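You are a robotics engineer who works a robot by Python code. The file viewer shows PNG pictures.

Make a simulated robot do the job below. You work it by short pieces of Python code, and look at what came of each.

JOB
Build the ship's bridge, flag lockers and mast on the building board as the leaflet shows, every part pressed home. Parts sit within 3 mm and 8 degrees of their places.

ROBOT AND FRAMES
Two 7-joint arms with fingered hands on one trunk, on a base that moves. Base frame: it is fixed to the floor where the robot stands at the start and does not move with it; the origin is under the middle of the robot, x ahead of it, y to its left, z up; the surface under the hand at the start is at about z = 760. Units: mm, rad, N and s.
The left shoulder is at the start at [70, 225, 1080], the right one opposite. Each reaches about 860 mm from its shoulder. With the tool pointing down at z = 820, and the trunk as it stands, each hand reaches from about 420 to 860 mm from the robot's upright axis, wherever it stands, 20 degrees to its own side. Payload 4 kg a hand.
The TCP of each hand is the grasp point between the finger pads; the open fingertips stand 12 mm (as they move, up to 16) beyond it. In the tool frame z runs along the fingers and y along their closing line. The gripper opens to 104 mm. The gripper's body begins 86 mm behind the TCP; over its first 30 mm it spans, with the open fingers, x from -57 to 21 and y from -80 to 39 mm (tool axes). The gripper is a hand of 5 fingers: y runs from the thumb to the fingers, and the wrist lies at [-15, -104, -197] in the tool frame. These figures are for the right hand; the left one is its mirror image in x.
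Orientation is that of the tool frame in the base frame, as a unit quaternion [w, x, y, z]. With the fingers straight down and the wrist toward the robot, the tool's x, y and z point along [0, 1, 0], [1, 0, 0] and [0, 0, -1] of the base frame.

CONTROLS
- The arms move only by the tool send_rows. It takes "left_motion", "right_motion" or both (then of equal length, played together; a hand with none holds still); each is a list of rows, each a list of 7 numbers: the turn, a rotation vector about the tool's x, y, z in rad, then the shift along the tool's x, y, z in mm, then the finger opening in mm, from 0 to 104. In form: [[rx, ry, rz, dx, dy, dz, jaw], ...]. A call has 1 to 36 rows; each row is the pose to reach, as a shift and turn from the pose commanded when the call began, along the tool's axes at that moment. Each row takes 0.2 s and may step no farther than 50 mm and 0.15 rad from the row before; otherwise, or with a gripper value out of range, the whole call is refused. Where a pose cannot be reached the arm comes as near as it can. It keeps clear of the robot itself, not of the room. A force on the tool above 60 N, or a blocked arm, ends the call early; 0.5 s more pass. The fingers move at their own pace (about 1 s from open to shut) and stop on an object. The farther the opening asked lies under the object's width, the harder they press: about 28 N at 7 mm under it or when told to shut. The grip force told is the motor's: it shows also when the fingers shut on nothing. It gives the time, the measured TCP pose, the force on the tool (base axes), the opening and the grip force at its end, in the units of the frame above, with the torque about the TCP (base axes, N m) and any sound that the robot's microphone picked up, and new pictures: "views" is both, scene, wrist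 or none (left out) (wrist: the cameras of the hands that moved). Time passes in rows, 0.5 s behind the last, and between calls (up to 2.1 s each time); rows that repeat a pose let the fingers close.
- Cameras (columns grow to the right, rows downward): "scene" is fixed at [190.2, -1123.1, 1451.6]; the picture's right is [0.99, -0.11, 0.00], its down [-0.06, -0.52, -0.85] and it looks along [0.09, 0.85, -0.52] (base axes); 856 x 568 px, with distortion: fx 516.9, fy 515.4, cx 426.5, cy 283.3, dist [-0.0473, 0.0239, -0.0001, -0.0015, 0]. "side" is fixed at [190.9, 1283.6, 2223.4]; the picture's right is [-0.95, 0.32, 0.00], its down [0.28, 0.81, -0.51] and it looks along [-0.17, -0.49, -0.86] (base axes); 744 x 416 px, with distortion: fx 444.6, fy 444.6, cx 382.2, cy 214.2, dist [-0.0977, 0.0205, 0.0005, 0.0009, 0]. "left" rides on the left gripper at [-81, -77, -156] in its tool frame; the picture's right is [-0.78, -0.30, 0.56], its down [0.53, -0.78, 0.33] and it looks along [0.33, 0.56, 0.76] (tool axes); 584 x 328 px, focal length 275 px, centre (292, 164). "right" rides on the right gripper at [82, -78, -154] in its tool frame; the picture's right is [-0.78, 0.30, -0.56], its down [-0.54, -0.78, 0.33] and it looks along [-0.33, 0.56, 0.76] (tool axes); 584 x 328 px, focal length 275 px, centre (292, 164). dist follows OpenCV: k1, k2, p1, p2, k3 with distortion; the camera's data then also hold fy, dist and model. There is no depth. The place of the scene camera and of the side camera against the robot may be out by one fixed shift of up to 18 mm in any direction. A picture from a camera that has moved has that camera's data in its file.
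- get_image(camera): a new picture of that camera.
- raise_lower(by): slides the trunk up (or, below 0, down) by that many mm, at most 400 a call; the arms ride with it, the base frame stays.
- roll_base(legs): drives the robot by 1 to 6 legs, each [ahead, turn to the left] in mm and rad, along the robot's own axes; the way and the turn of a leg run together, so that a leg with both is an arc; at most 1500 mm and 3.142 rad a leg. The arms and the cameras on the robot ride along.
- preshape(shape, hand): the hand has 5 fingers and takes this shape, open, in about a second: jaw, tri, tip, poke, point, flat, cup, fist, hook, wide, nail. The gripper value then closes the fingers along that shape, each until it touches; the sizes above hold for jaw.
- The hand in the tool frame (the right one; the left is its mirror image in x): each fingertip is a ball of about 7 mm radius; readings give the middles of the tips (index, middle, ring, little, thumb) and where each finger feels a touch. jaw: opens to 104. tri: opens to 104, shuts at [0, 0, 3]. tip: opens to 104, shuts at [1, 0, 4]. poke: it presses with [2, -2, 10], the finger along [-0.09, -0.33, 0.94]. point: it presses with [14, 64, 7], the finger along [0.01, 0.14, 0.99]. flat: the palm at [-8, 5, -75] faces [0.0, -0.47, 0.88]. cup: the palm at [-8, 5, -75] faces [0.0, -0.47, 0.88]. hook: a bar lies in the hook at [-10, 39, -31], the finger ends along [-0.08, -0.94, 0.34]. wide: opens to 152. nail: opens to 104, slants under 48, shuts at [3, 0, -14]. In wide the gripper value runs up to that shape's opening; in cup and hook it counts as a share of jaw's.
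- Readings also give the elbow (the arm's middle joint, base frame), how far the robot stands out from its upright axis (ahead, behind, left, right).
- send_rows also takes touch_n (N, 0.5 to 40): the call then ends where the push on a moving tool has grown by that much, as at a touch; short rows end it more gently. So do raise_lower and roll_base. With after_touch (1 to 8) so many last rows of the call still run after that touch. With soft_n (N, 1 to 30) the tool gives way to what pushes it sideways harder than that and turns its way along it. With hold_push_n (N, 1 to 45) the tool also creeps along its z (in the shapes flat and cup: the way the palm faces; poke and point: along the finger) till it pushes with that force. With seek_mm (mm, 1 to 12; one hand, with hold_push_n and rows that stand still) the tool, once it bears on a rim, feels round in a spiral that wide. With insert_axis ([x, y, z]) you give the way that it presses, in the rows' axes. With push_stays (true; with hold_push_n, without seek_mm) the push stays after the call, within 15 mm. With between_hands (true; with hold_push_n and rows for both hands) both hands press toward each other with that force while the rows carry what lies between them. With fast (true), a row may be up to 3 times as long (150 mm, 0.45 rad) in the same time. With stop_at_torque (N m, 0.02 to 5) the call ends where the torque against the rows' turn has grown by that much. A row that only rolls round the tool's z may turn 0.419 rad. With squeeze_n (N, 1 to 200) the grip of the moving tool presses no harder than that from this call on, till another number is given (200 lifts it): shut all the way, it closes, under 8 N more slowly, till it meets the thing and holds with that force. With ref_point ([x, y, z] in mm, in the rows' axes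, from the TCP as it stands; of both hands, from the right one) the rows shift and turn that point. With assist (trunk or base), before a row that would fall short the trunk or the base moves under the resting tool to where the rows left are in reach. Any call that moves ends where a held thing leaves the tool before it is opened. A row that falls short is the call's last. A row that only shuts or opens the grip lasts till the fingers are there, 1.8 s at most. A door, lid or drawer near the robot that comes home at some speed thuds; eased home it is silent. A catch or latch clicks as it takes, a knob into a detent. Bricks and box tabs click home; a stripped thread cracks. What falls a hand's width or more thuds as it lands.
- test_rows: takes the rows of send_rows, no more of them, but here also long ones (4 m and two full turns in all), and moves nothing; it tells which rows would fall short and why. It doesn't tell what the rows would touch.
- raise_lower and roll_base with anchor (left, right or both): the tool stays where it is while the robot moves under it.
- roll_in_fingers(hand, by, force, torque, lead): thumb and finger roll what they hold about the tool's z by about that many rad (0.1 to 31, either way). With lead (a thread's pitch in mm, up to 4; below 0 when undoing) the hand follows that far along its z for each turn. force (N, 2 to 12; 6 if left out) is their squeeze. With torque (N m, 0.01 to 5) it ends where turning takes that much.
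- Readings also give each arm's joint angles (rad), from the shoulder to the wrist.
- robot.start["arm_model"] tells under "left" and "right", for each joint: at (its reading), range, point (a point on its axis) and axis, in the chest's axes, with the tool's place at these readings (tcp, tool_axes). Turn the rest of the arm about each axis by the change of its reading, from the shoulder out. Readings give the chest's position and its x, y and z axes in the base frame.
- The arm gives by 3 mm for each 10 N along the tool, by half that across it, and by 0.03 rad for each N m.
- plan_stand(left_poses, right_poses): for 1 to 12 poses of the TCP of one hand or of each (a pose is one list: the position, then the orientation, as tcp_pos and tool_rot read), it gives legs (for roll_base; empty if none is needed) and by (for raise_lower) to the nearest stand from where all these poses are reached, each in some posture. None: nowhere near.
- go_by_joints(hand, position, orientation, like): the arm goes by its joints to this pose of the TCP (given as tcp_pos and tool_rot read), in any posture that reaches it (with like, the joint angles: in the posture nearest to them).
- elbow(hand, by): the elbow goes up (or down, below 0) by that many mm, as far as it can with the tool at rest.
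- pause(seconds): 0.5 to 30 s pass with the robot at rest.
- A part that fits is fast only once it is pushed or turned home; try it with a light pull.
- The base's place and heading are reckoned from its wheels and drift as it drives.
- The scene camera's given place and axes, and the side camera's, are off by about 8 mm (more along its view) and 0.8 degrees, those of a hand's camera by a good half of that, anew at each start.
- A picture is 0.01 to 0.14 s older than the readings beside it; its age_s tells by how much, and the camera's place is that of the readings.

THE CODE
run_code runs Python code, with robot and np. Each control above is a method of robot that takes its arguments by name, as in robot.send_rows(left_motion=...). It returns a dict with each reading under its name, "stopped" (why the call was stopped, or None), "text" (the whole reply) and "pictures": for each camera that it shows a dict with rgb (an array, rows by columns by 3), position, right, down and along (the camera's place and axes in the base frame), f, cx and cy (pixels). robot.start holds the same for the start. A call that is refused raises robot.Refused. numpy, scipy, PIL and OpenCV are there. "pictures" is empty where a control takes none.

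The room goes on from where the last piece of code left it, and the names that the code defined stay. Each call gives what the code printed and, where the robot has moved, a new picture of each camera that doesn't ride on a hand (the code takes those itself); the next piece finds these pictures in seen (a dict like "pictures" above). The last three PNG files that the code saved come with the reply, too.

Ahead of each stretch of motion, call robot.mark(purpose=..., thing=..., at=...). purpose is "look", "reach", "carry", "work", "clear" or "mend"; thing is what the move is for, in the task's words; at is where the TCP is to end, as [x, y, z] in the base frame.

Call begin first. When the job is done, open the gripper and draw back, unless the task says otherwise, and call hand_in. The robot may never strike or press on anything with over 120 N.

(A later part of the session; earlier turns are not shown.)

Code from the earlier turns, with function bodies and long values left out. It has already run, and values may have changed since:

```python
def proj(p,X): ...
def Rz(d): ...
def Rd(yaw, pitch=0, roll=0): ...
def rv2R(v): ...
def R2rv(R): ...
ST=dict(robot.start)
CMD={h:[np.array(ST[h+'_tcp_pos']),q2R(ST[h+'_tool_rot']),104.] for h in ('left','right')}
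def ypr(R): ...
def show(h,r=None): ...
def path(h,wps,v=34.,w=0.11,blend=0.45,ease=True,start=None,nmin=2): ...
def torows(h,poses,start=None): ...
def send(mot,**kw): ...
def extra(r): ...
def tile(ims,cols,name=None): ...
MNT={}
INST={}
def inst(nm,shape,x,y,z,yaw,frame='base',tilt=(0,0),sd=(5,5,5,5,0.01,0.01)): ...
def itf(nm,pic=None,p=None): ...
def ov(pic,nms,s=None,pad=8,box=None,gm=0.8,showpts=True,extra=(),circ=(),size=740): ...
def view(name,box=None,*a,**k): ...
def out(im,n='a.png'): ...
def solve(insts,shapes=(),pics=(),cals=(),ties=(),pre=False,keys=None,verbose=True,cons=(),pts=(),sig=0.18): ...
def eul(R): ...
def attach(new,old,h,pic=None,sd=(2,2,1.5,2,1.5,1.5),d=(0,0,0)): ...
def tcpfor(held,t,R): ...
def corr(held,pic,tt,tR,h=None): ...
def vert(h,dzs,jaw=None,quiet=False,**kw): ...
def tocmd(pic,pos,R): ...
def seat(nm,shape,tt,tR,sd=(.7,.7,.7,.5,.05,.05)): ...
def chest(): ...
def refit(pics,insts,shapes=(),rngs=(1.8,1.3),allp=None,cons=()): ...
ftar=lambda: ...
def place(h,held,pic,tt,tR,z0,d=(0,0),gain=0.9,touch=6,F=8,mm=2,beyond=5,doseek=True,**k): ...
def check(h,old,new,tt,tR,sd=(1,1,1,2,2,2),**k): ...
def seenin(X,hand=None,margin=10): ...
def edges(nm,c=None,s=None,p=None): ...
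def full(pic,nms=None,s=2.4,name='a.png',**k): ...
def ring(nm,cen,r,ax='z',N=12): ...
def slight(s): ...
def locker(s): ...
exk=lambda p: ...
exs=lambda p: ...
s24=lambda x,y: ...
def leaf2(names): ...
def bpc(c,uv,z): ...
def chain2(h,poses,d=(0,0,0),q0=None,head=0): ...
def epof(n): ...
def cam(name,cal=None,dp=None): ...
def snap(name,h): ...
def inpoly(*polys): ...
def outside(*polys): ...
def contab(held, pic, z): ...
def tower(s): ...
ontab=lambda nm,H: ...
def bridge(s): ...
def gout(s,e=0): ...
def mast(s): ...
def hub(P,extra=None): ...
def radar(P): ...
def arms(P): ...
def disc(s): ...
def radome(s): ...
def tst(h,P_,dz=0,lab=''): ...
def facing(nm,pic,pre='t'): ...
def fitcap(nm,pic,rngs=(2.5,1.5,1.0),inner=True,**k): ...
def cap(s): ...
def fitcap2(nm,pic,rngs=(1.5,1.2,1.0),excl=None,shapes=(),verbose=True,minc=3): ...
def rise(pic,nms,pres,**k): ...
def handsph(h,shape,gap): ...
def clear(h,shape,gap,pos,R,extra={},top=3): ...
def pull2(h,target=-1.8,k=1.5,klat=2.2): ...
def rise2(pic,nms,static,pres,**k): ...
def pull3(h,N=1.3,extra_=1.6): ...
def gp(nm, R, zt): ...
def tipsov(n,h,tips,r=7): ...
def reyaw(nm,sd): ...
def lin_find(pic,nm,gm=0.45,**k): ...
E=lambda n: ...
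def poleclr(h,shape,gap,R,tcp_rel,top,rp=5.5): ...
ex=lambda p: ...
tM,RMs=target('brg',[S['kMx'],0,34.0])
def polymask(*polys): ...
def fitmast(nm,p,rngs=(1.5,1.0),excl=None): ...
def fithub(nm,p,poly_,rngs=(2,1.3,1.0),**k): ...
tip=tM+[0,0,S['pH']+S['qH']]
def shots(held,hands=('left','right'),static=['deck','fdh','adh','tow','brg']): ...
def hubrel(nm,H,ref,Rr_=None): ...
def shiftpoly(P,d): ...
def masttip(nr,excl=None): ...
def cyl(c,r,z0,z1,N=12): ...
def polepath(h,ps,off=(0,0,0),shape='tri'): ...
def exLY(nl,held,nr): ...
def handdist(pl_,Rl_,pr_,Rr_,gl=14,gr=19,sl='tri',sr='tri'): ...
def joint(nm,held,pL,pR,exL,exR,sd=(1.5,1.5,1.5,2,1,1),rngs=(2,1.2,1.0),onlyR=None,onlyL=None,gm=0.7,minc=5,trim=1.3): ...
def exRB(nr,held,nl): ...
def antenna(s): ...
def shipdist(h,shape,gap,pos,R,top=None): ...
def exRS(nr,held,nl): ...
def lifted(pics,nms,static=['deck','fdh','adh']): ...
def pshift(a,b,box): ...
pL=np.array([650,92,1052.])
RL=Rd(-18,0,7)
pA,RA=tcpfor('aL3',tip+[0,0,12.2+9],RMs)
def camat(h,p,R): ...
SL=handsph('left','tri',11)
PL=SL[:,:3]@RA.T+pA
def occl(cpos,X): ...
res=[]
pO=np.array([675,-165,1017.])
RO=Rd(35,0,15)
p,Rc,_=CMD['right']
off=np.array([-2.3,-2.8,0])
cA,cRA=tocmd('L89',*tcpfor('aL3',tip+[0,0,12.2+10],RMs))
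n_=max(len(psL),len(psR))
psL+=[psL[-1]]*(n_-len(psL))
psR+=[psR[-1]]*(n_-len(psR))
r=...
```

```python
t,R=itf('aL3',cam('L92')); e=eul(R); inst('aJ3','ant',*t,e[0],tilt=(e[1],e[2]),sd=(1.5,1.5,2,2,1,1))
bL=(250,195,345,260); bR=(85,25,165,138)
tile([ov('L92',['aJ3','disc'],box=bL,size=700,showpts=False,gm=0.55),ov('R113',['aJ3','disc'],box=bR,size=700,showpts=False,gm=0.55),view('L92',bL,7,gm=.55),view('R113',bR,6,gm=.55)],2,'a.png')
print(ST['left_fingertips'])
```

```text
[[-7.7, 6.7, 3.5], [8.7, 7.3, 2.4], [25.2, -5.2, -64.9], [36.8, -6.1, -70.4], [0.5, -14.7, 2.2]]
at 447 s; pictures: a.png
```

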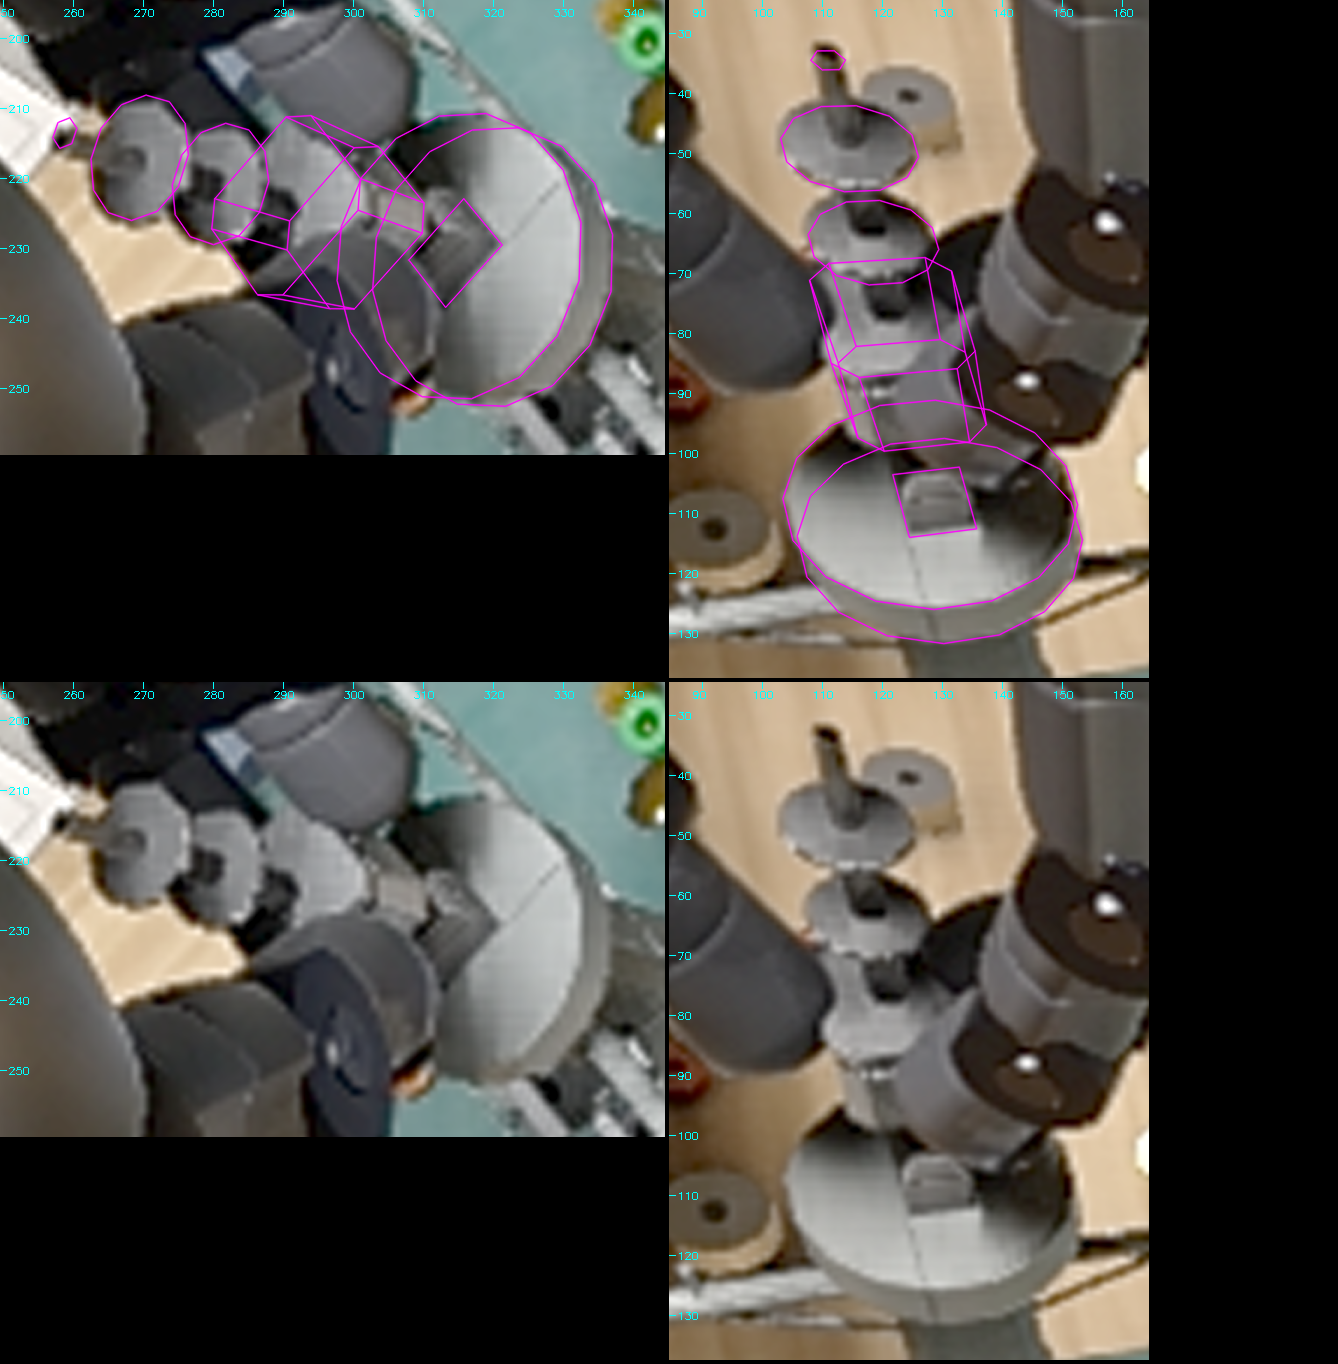

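```python
thN3=[(255,243),(270,238),(283,235.5),(290,231),(297,227.5),(304,227),(308,230),(311,234),(314,243),(314,255),(255,275)]
fiN3=[(280,200),(300,192),(314,200),(310,210),(306,214.5),(301,216.5),(296,215),(290,210)]
exT3=[(80,50),(96,62),(108,71),(112.5,78),(112.5,84),(108,90),(80,92)]; exF3=[(121,92),(123,86),(129,80),(135,75),(138,60),(145,50),(170,50),(170,100),(150,102),(140,107),(130,104),(123,98)]
joint('aJ3','aL3','L92','R113',inpoly(thN3,fiN3),inpoly(exT3,exF3),sd=(1.,1.,1.,5,3,3),rngs=(1.8,1.3,1.0),trim=0.5,minc=5,gm=0.6)
hubrel('aJ3',12.2,tip)
inst('dS','disc',*tip[:2],1009,eul(RMs)[0],sd=(1,1,1.5,2,1,1))
for rg in (1.5,1.0):
    lin_find('L92','dS',gm=.7,rng=rg,minc=4,usemask=False,excl=inpoly([(250,190),(305,190),(306,214),(318,220),(316,226),(311,232),(315,243),(314,256),(250,260)]),trim=.3)
    lin_find('R113','dS',gm=.7,rng=rg,minc=4,usemask=False,excl=inpoly([(112,60),(170,60),(170,100),(150,103),(138,110),(122,110),(112,96)]),trim=.3)
    solve(['dS'],keys=[('L92','dS'),('R113','dS')],verbose=rg==1.0)
hubrel('dS',14,tip)
tile([ov('L92',['aJ3','dS'],box=bL,size=700,gm=0.55),ov('R113',['aJ3','dS'],box=bR,size=800,gm=0.55)],2,'a.png')
attach('aL4','aJ3','left','L92',sd=(.7,.7,.7,4,1.5,1.5)); print(INST['aL4']['p'].round(2),INST['aL3']['p'].round(2))
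```

```text
i aJ3 [618.51, -47.65, 1039.07, 79.51, 0.82, 0.32] sd [0.03, 0.03, 0.05, 0.34, 0.1, 0.1]
rms {'L92:aJ3': 0.33, 'R113:aJ3': 0.46}
moved [-0.2  0.3  0.   0.5  1.   0.4]
top [1.23, -0.22, 22.05] [0.56, 0.82, 0.32] bottom [1.05, -0.15, 9.85]
i dS [618.16, -48.8, 1009.1, 79.39, 0.27, -0.96] sd [0.02, 0.03, 0.06, 0.4, 0.23, 0.22]
rms {'L92:dS': 0.21, 'R113:dS': 0.29}
top [0.04, -0.1, -7.92] [0.44, 0.27, -0.96] bottom [-0.03, -0.34, -21.92]
[ -0.9   2.   -2.  109.1   0.8   2. ] [ -0.5   1.9  -2.1 108.7  -0.1   1.6]
at 447 s; pictures: a.png
```

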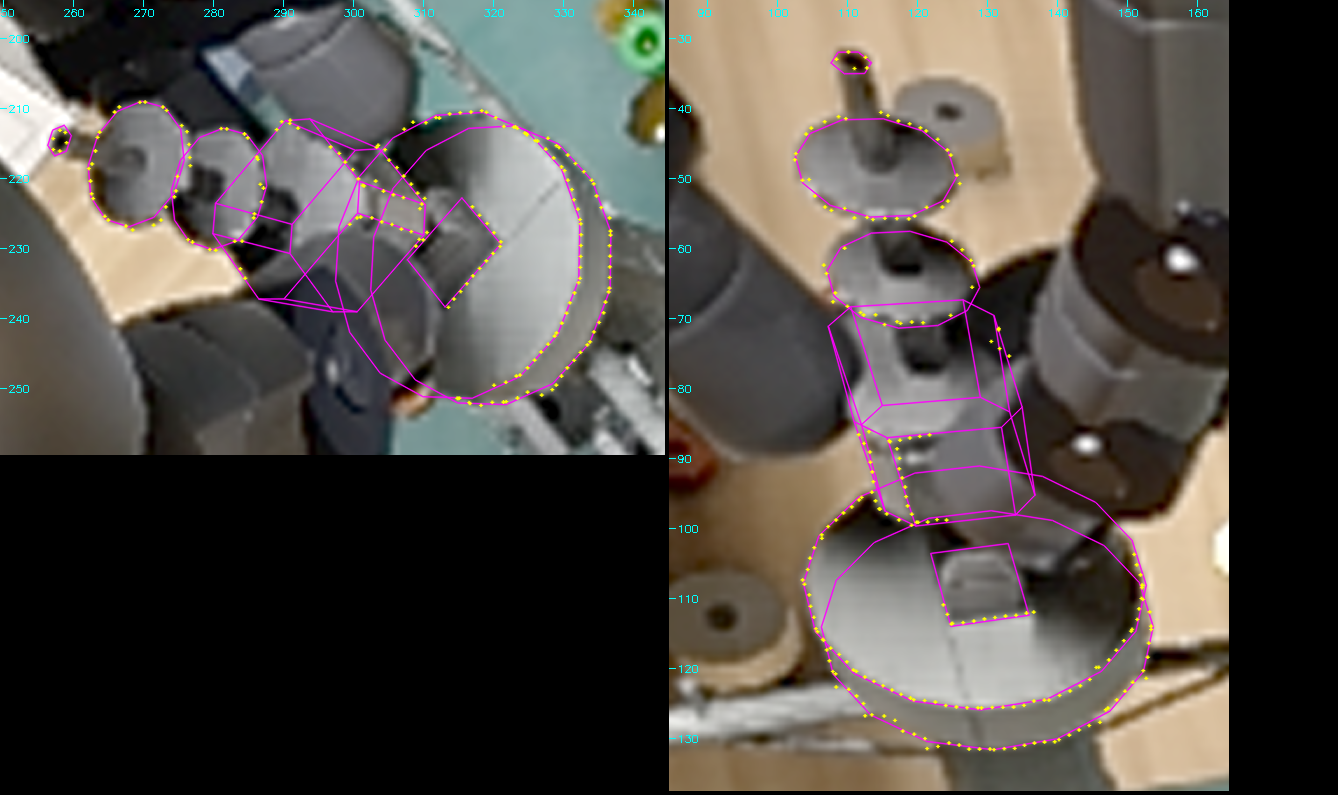

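```python
cp,cR=corr('aL4','L92',tip+[0,0,12.2+2.8],RMs); print(cp-CMD['left'][0],ypr(cR))
robot.mark(purpose='carry',thing='top antenna',at=[float(x) for x in cp])
r=send({'left':path('left',[(cp,cR,0)],v=4,w=0.03)},touch_n=2.5); show('left'); extra(r); print(r.get('left_touch'))
def antfit(nm,held):
    a,b=shots([held])
    t,R=itf(held,cam(a)); d=(proj(cam(b),t)-proj(cam('R113'),itf('aJ3')[0]))[0]
    joint(nm,held,a,b,inpoly(thN3,fiN3),inpoly(shiftpoly(exT3,d),shiftpoly(exF3,d)),sd=(1.,1.,1.,3,2,2),rngs=(1.8,1.3,1.0),trim=0.5,minc=5,gm=0.6)
    hubrel(nm,12.2,tip)
    tile([ov(a,[nm,'dS'],box=bL,size=700,gm=0.55),ov(b,[nm,'dS'],box=(85,30,165,143),size=800,gm=0.55)],2,'a.png')
    return a,b
a,b=antfit('aJ4','aL4')
```

```text
[-0.5 -1.2 -7.1] [-30.2   1.6   1.5]
left t 448.0 pos [ 617.9  -50.1 1035.6] ypr [-29.9   1.6   1.4] F [-1.0, 0.0, -0.2] M [-0.03, -0.02, 0.01] gap 9.5 grip 7.7 stopped None
   q [1.648, 0.353, -1.74, 1.993, 0.916, -1.182, 1.29] chest [140.2, -0.4, 1257.0]
  >> left joints allow a turn about the tool's z of: [3.665, -2.094]
[[-3.2, 4.9, 3.0], [7.9, 3.2, 3.0], None, None, [1.3, -7.6, 1.6]]
L93 true-cmd [ 0.3 -0.8 -2. ] map 43 {'deck': 203, 'fdh': 138, 'adh': 132, 'tow': 67, 'brg': 186}
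R114 true-cmd [-2.7 -2.3 -1.5] map 82 {'deck': 158, 'fdh': 95, 'adh': 84, 'tow': 56, 'brg': 137}
i aJ4 [616.78, -49.02, 1032.78, 80.76, -0.81, 0.75] sd [0.03, 0.03, 0.05, 0.3, 0.1, 0.08]
rms {'L93:aJ4': 0.37, 'R114:aJ4': 0.34}
moved [-0.6  0.  -0.   1.6 -0.8  0.8]
top [-0.44, 1.21, 15.75] [1.81, -0.81, 0.75] bottom [-0.28, 1.38, 3.56]
at 448 s; pictures: scene, side, a.png
```

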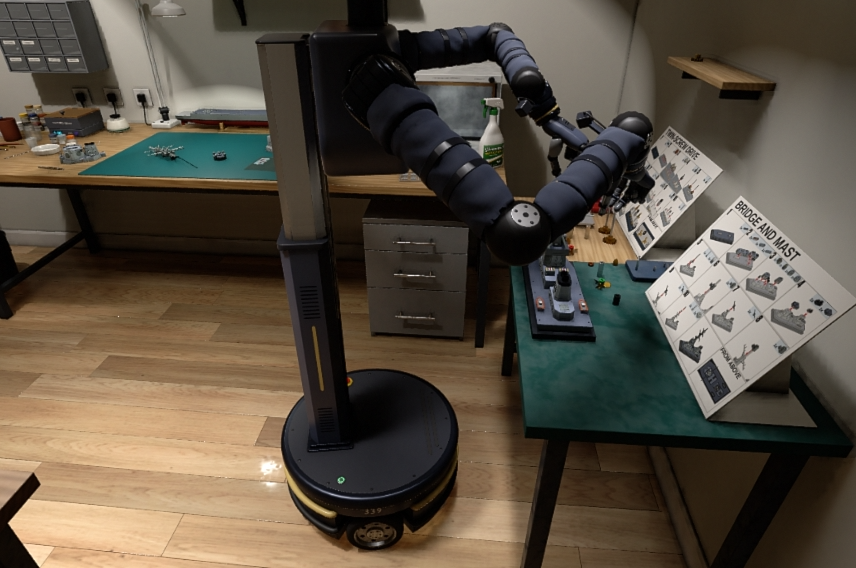

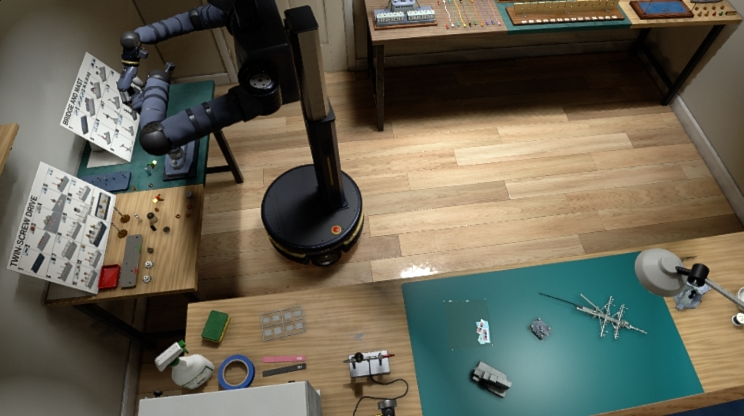

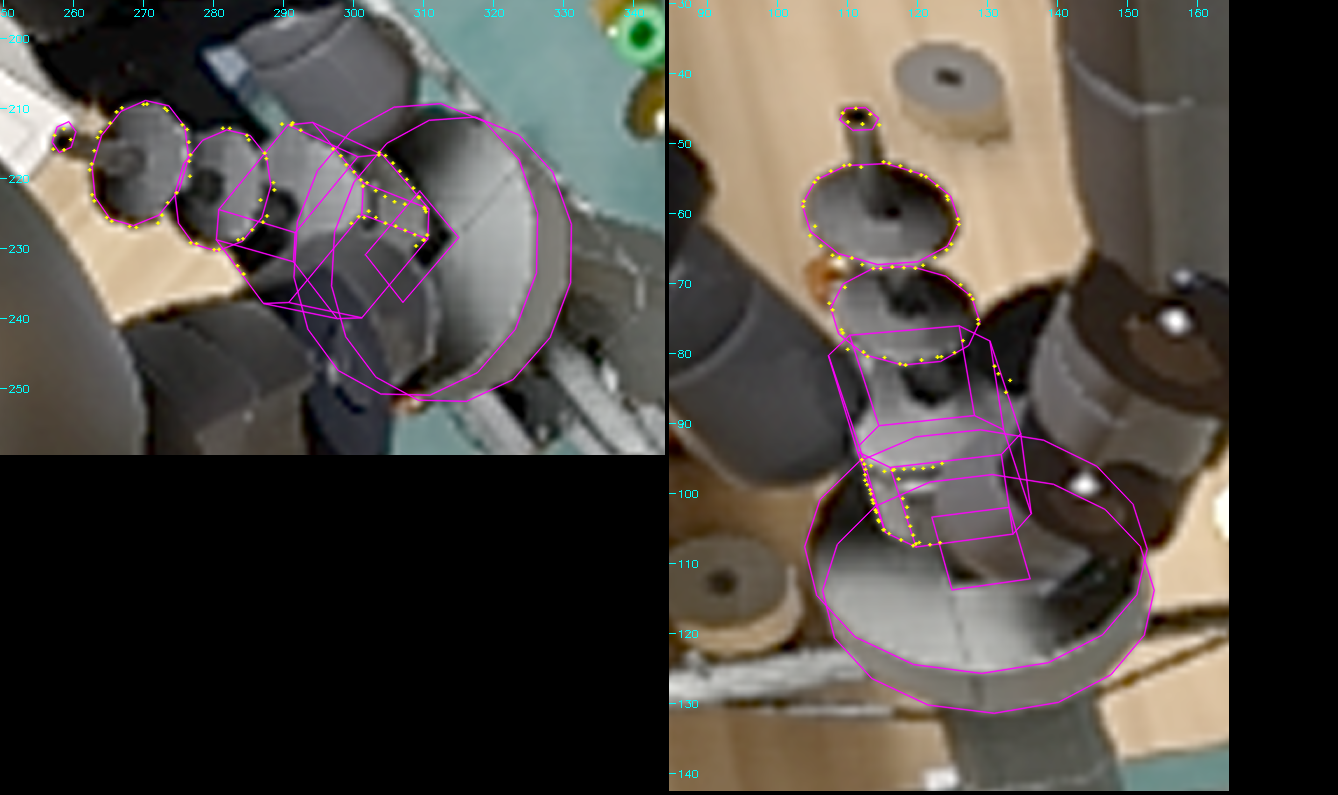

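```python
attach('aL5','aJ4','left','L93',sd=(.7,.7,.7,4,1.5,1.5)); print(INST['aL5']['p'].round(2))
Rt=RMs@rv2R(0.4*R2rv(RMs.T@itf('aJ4')[1]))
cp,cR=corr('aL5','L93',tip+[0,0,1.2]+Rt[:,2]*12.2,Rt); print(cp-CMD['left'][0],ypr(cR))
r=send({'left':path('left',[(cp,cR,0)],v=4,w=0.03)},touch_n=2.5); show('left'); extra(r); print(r.get('left_touch'))
a,b=antfit('aJ5','aL5')
```

```text
[ -1.4   1.8  -2.  110.7  -0.    2.8]
[ 1.3  0.2 -2.3] [-31.3   2.2   1.2]
left t 448.9 pos [ 618.   -50.7 1034.1] ypr [-31.3   2.3   1.2] F [0.7, -0.5, -0.4] M [0.01, 0.01, -0.04] gap 8.4 grip 8.0 stopped None
   q [1.641, 0.365, -1.742, 1.995, 0.902, -1.155, 1.269] chest [140.2, -0.5, 1256.9]
  >> left joints allow a turn about the tool's z of: [3.665, -2.094]
[[-2.9, 5.2, 3.5], [8.3, 3.4, 2.8], None, None, [1.6, -8.8, 2.6]]
L94 true-cmd [ 0.4 -0.8 -1.3] map 49 {'deck': 197, 'fdh': 142, 'adh': 131, 'tow': 67, 'brg': 190}
R115 true-cmd [-2.5 -2.5 -1.6] map 84 {'deck': 157, 'fdh': 95, 'adh': 83, 'tow': 59, 'brg': 133}
i aJ5 [618.51, -48.6, 1031.03, 76.05, 0.48, -0.99] sd [0.03, 0.03, 0.05, 0.36, 0.1, 0.1]
rms {'L94:aJ5': 0.29, 'R115:aJ5': 0.46}
moved [ 0.3  0.4 -0.2 -3.4  0.9 -1.2]
top [0.3, -0.4, 14.01] [-2.9, 0.48, -0.99] bottom [0.19, -0.6, 1.81]
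at 449 s; pictures: scene, side, a.png
```

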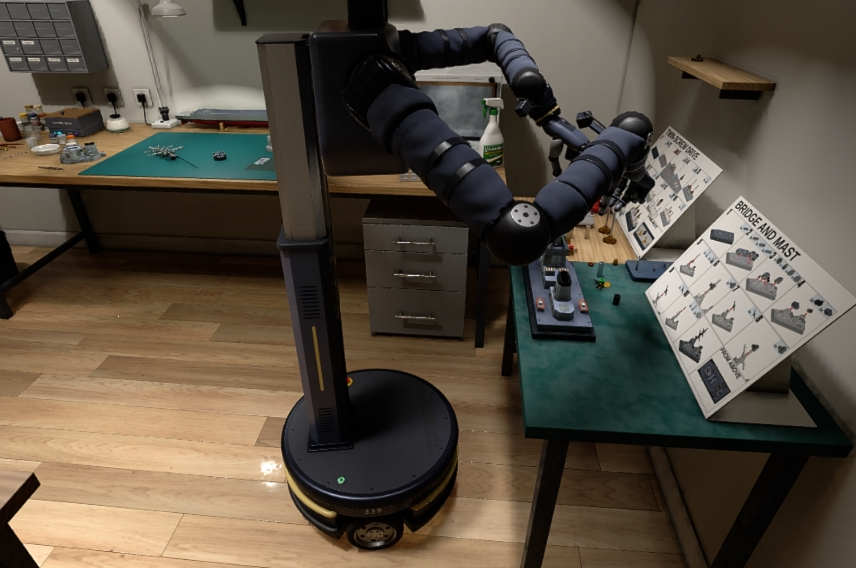

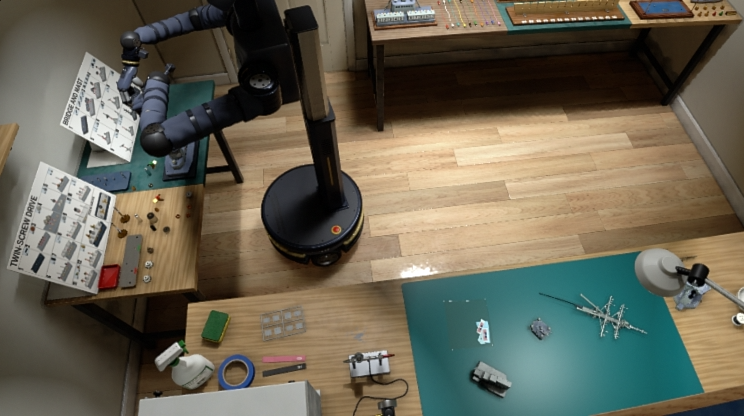

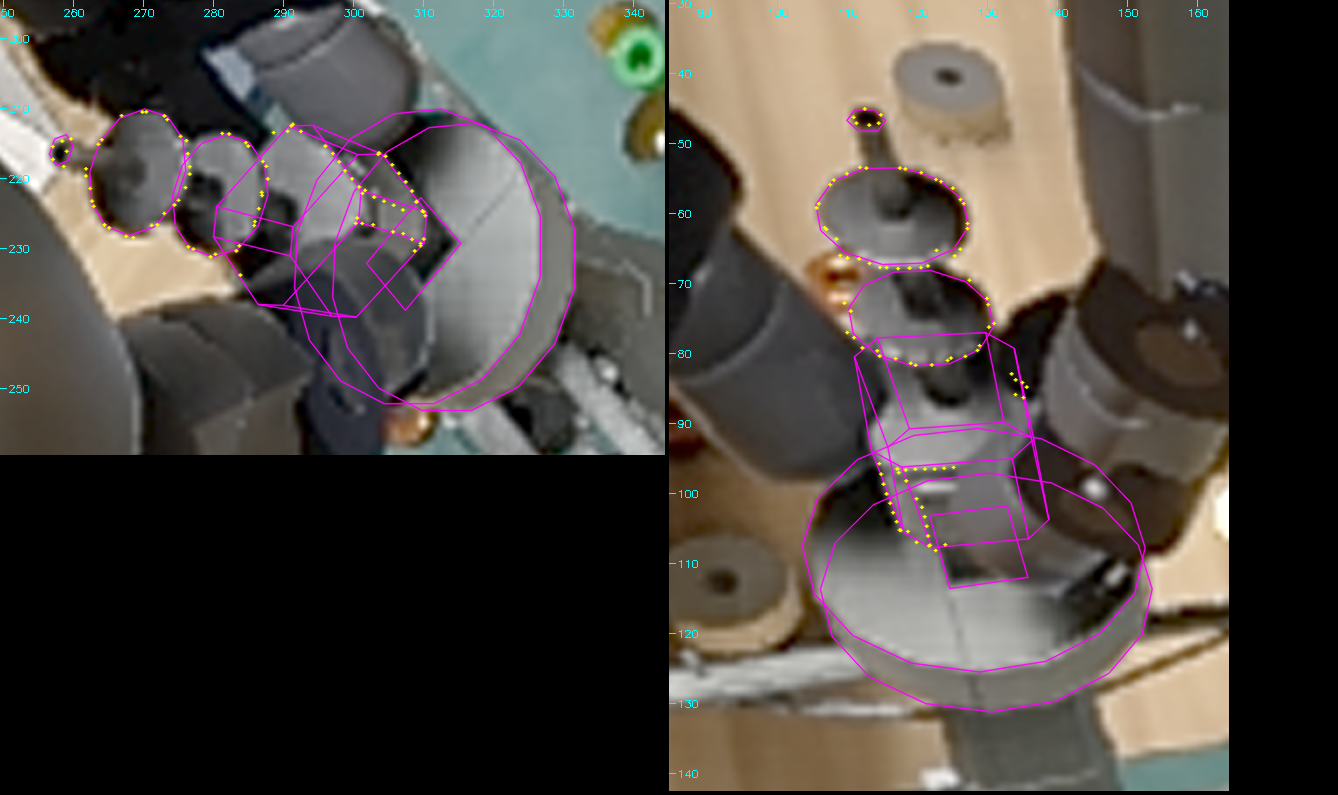

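```python
attach('aL6','aJ5','left','L94',sd=(.7,.7,.7,4,1.5,1.5)); print(INST['aL6']['p'].round(2))
p,Rc,_=CMD['left']; p=p+RMs@[-0.1,0.35,0]; Rc=Rz(1.4)@Rc
robot.mark(purpose='work',thing='top antenna',at=[float(x) for x in p-[0,0,10]])
r=send({'left':[(p-[0,0,d],Rc,0) for d in (0.8,1.8,2.9,4.1,5.4,6.8)]},touch_n=3); show('left'); extra(r); print(r.get('left_touch'))
a,b=antfit('aJ6','aL6')
```

```text
[ -1.4   2.2  -2.2 107.4   1.    1.6]
left t 450.4 pos [ 617.9  -51.1 1026.7] ypr [-30.1   2.3   1.3] F [0.3, 0.8, -1.2] M [-0.01, -0.01, 0.0] gap 8.4 grip 7.5 stopped None
   q [1.627, 0.356, -1.749, 1.993, 0.88, -1.169, 1.297] chest [140.2, -0.4, 1257.0]
  >> left joints allow a turn about the tool's z of: [3.665, -2.094]
[[-2.3, 4.9, 3.0], [8.1, 2.7, 2.3], None, None, [2.1, -8.1, 2.9]]
L95 true-cmd [ 0.5 -0.8 -1.4] map 47 {'deck': 191, 'fdh': 141, 'adh': 134, 'tow': 69, 'brg': 191}
R116 true-cmd [-2.6 -2.3 -1.4] map 81 {'deck': 158, 'fdh': 95, 'adh': 82, 'tow': 59, 'brg': 137}
i aJ6 [618.07, -48.45, 1023.96, 79.02, 1.08, -0.41] sd [0.03, 0.03, 0.05, 0.33, 0.09, 0.1]
rms {'L95:aJ6': 0.21, 'R116:aJ6': 0.32}
moved [-0.   0.1 -0.1  1.8  0.6  0.6]
top [0.36, 0.06, 6.94] [0.07, 1.07, -0.42] bottom [0.13, -0.03, -5.26]
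at 450 s; pictures: scene, side, a.png
```

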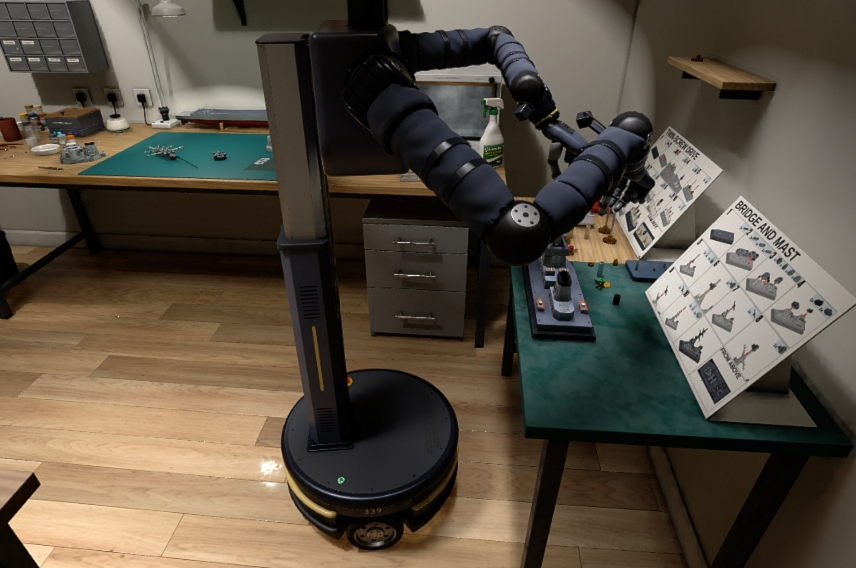

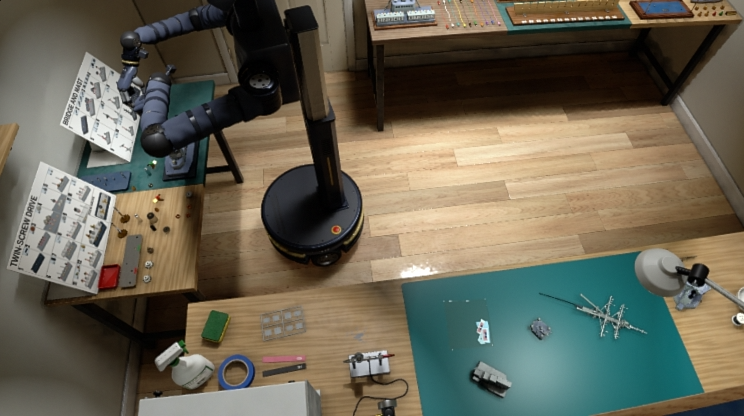

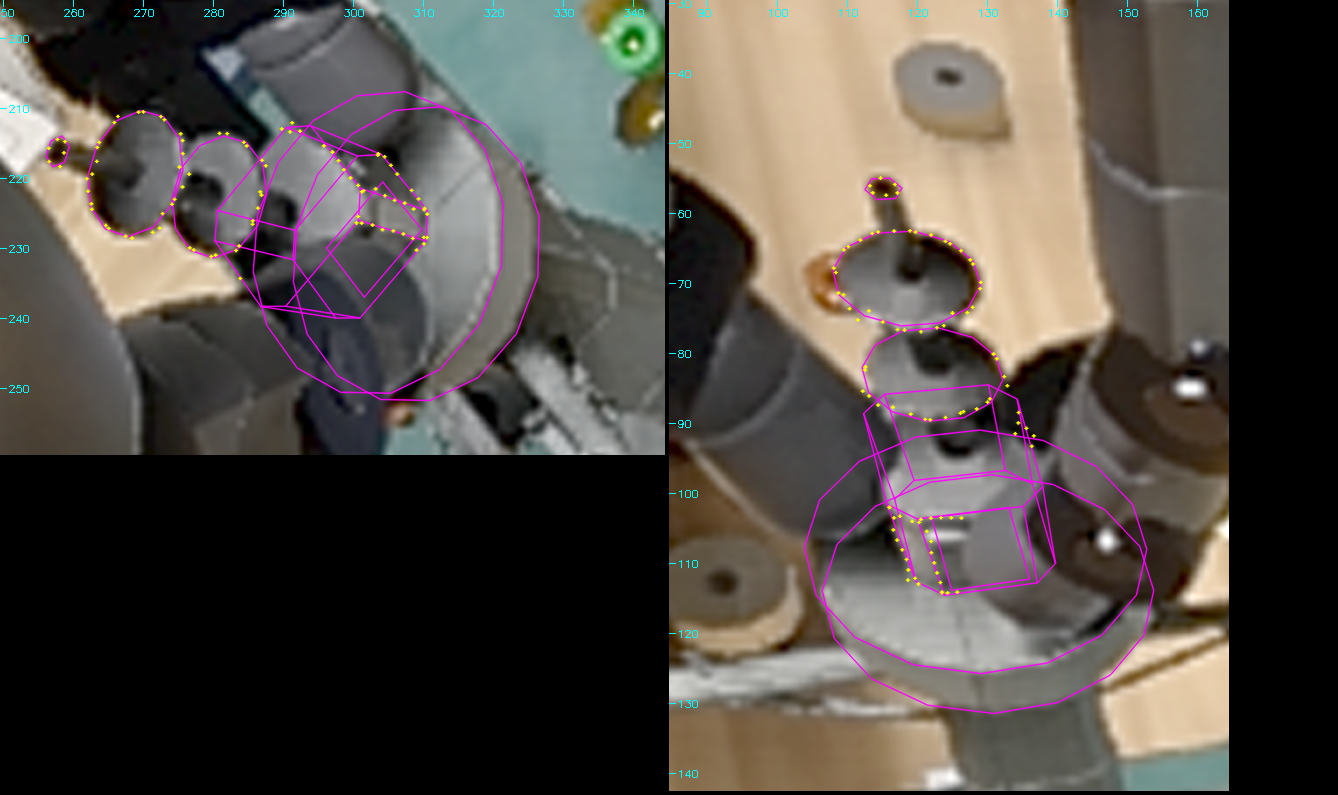

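```python
r=vert('left',[-1.2,-2.4,-3.5,-4.5,-5.4,-6.2,-6.2,-6.2]); extra(r); print(r.get('left_touch'))
attach('aL7','aJ6','left','L95',sd=(.7,.7,.7,4,1.5,1.5))
a,b=antfit('aJ7','aL7')
```

```text
left t 452.0 pos [ 618.5  -51.3 1023.6] F [-0.6, 0.4, 5.8] mean [-0.19, 0.35, 4.6] M [0.05, 0.03, 0.02] gap 9.2 grip 10.7
  >> heard: snap
  >> left joints allow a turn about the tool's z of: [3.665, -2.094]
  >> heard: snap
[[-4.4, 4.2, 3.2], [6.3, 3.6, 3.7], None, None, [0.7, -8.0, 2.1]]
L96 true-cmd [ 0.2 -1.4  1.2] map 43 {'deck': 189, 'fdh': 142, 'adh': 134, 'tow': 70, 'brg': 194}
R117 true-cmd [-3.1 -2.2 -1.3] map 83 {'deck': 160, 'fdh': 95, 'adh': 83, 'tow': 58, 'brg': 138}
i aJ7 [617.85, -49.57, 1022.05, 80.49, -0.44, 0.89] sd [0.03, 0.04, 0.05, 0.33, 0.11, 0.09]
rms {'L96:aJ7': 0.33, 'R117:aJ7': 0.39}
moved [ 0.  -0.5  1.6  1.5 -1.5  1.4]
top [-0.78, 0.06, 5.02] [1.54, -0.45, 0.89] bottom [-0.69, 0.25, -7.17]
at 452 s; pictures: scene, side, a.png
```

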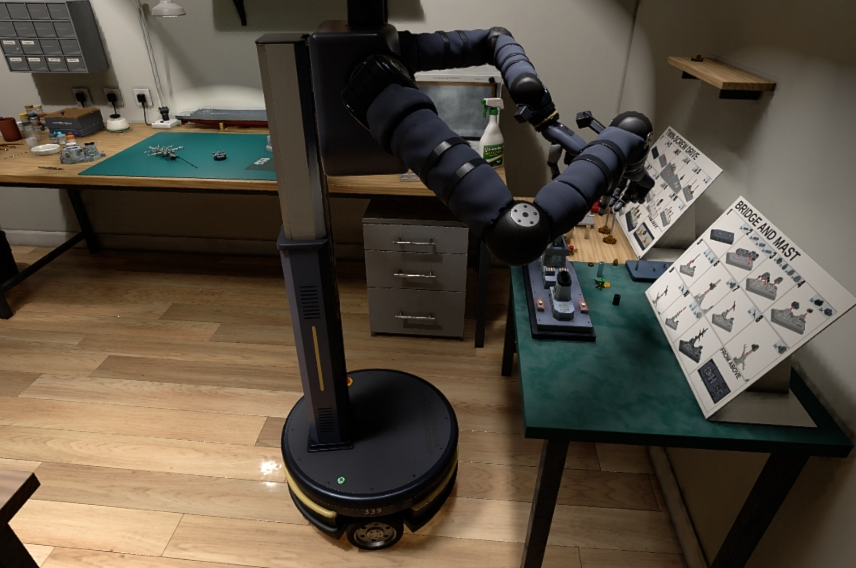

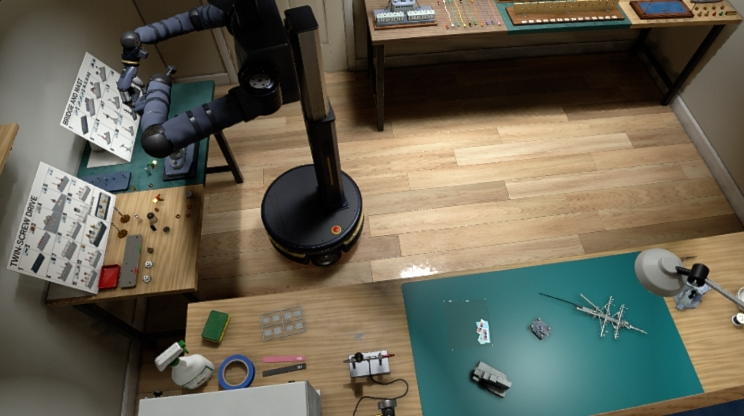

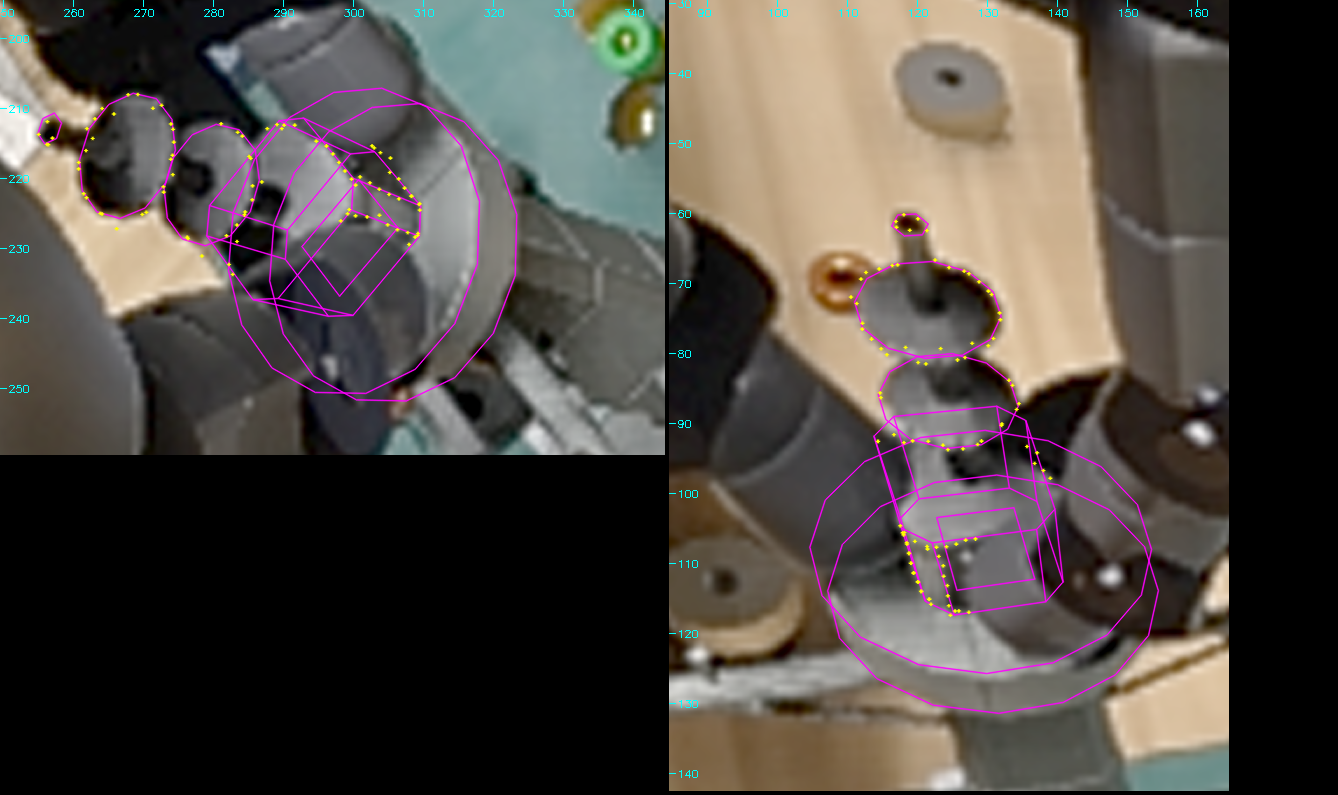

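```python
seat('ant','ant',np.r_[tip[:2],1022.0],RMs)
p,Rc,_=CMD['left']; ex=Rc[:,0].copy(); ex[2]=0; ex*=np.sign(ex[1]); print(ex)
psL=[(p+[0,0,1.5],Rc,24),(p+[0,0,4],Rc,32)]
psL+=path('left',[(p+[0,0,26],Rc,34),(p+[0,0,38]+ex*50,Rc,34),(pL+[0,0,2],RL,34)],v=26,start=psL[-1])
def antclr(h,ps,off,shape='tri'):
    o=[]
    for q_,R_,j in ps:
        Sp=handsph(h,shape,j/2+7); P=Sp[:,:3]@R_.T+q_+off-np.r_[tip[:2],1022]; dz=np.clip(P[:,2],-12,32); rr=np.where(dz<2,9,np.where(dz<24,5.5,1.5))
        o.append(round(float((np.linalg.norm(P-np.c_[np.zeros((len(P),2)),dz],axis=1)-Sp[:,3]-rr).min())))
    return o
print(antclr('left',psL,np.array([.4,-1,-1.5])),[shipdist('left','tri',a[2]/2+7,a[0]+[.5,-1,-1.5],a[1],top=True)[1] for a in psL])
robot.mark(purpose='clear',thing='top antenna',at=[float(x) for x in pL])
r=send({'left':psL}); show('left'); extra(r)
a,b=shots([])
tile([view(a,None,1.7),view(b,None,1.7)],1,'a.png')
out(view(b,(85,30,215,250),5,gm=.65),'b.png')
```

```text
[0.5 0.9 0. ]
[0, 4, 8, 9, 21, 37, 55, 77, 99, 118, 125] [5, 9, 12, 23, 35, 48, 63, 81, 102, 121, 127]
left t 454.7 pos [ 650.8   92.7 1051. ] ypr [-17.9  -0.    7. ] F [0.0, 0.0, 0.1] M [0.01, 0.01, 0.01] gap 33.7 grip 0.1 stopped None
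   q [1.745, 0.67, -1.785, 2.093, 0.983, -1.25, 1.21] chest [140.3, -1.7, 1253.8]
  >> left joints allow a turn about the tool's z of: [3.665, -2.094]
L97 true-cmd [ 0.6 -0.7 -3.4] map 43 {'deck': 158, 'fdh': 105, 'adh': 0, 'tow': 75, 'brg': 213}
R118 true-cmd [-2.5 -2.5 -1.4] map 84 {'deck': 160, 'fdh': 95, 'adh': 82, 'tow': 59, 'brg': 131}
at 455 s; pictures: scene, side, a.png, b.png
```

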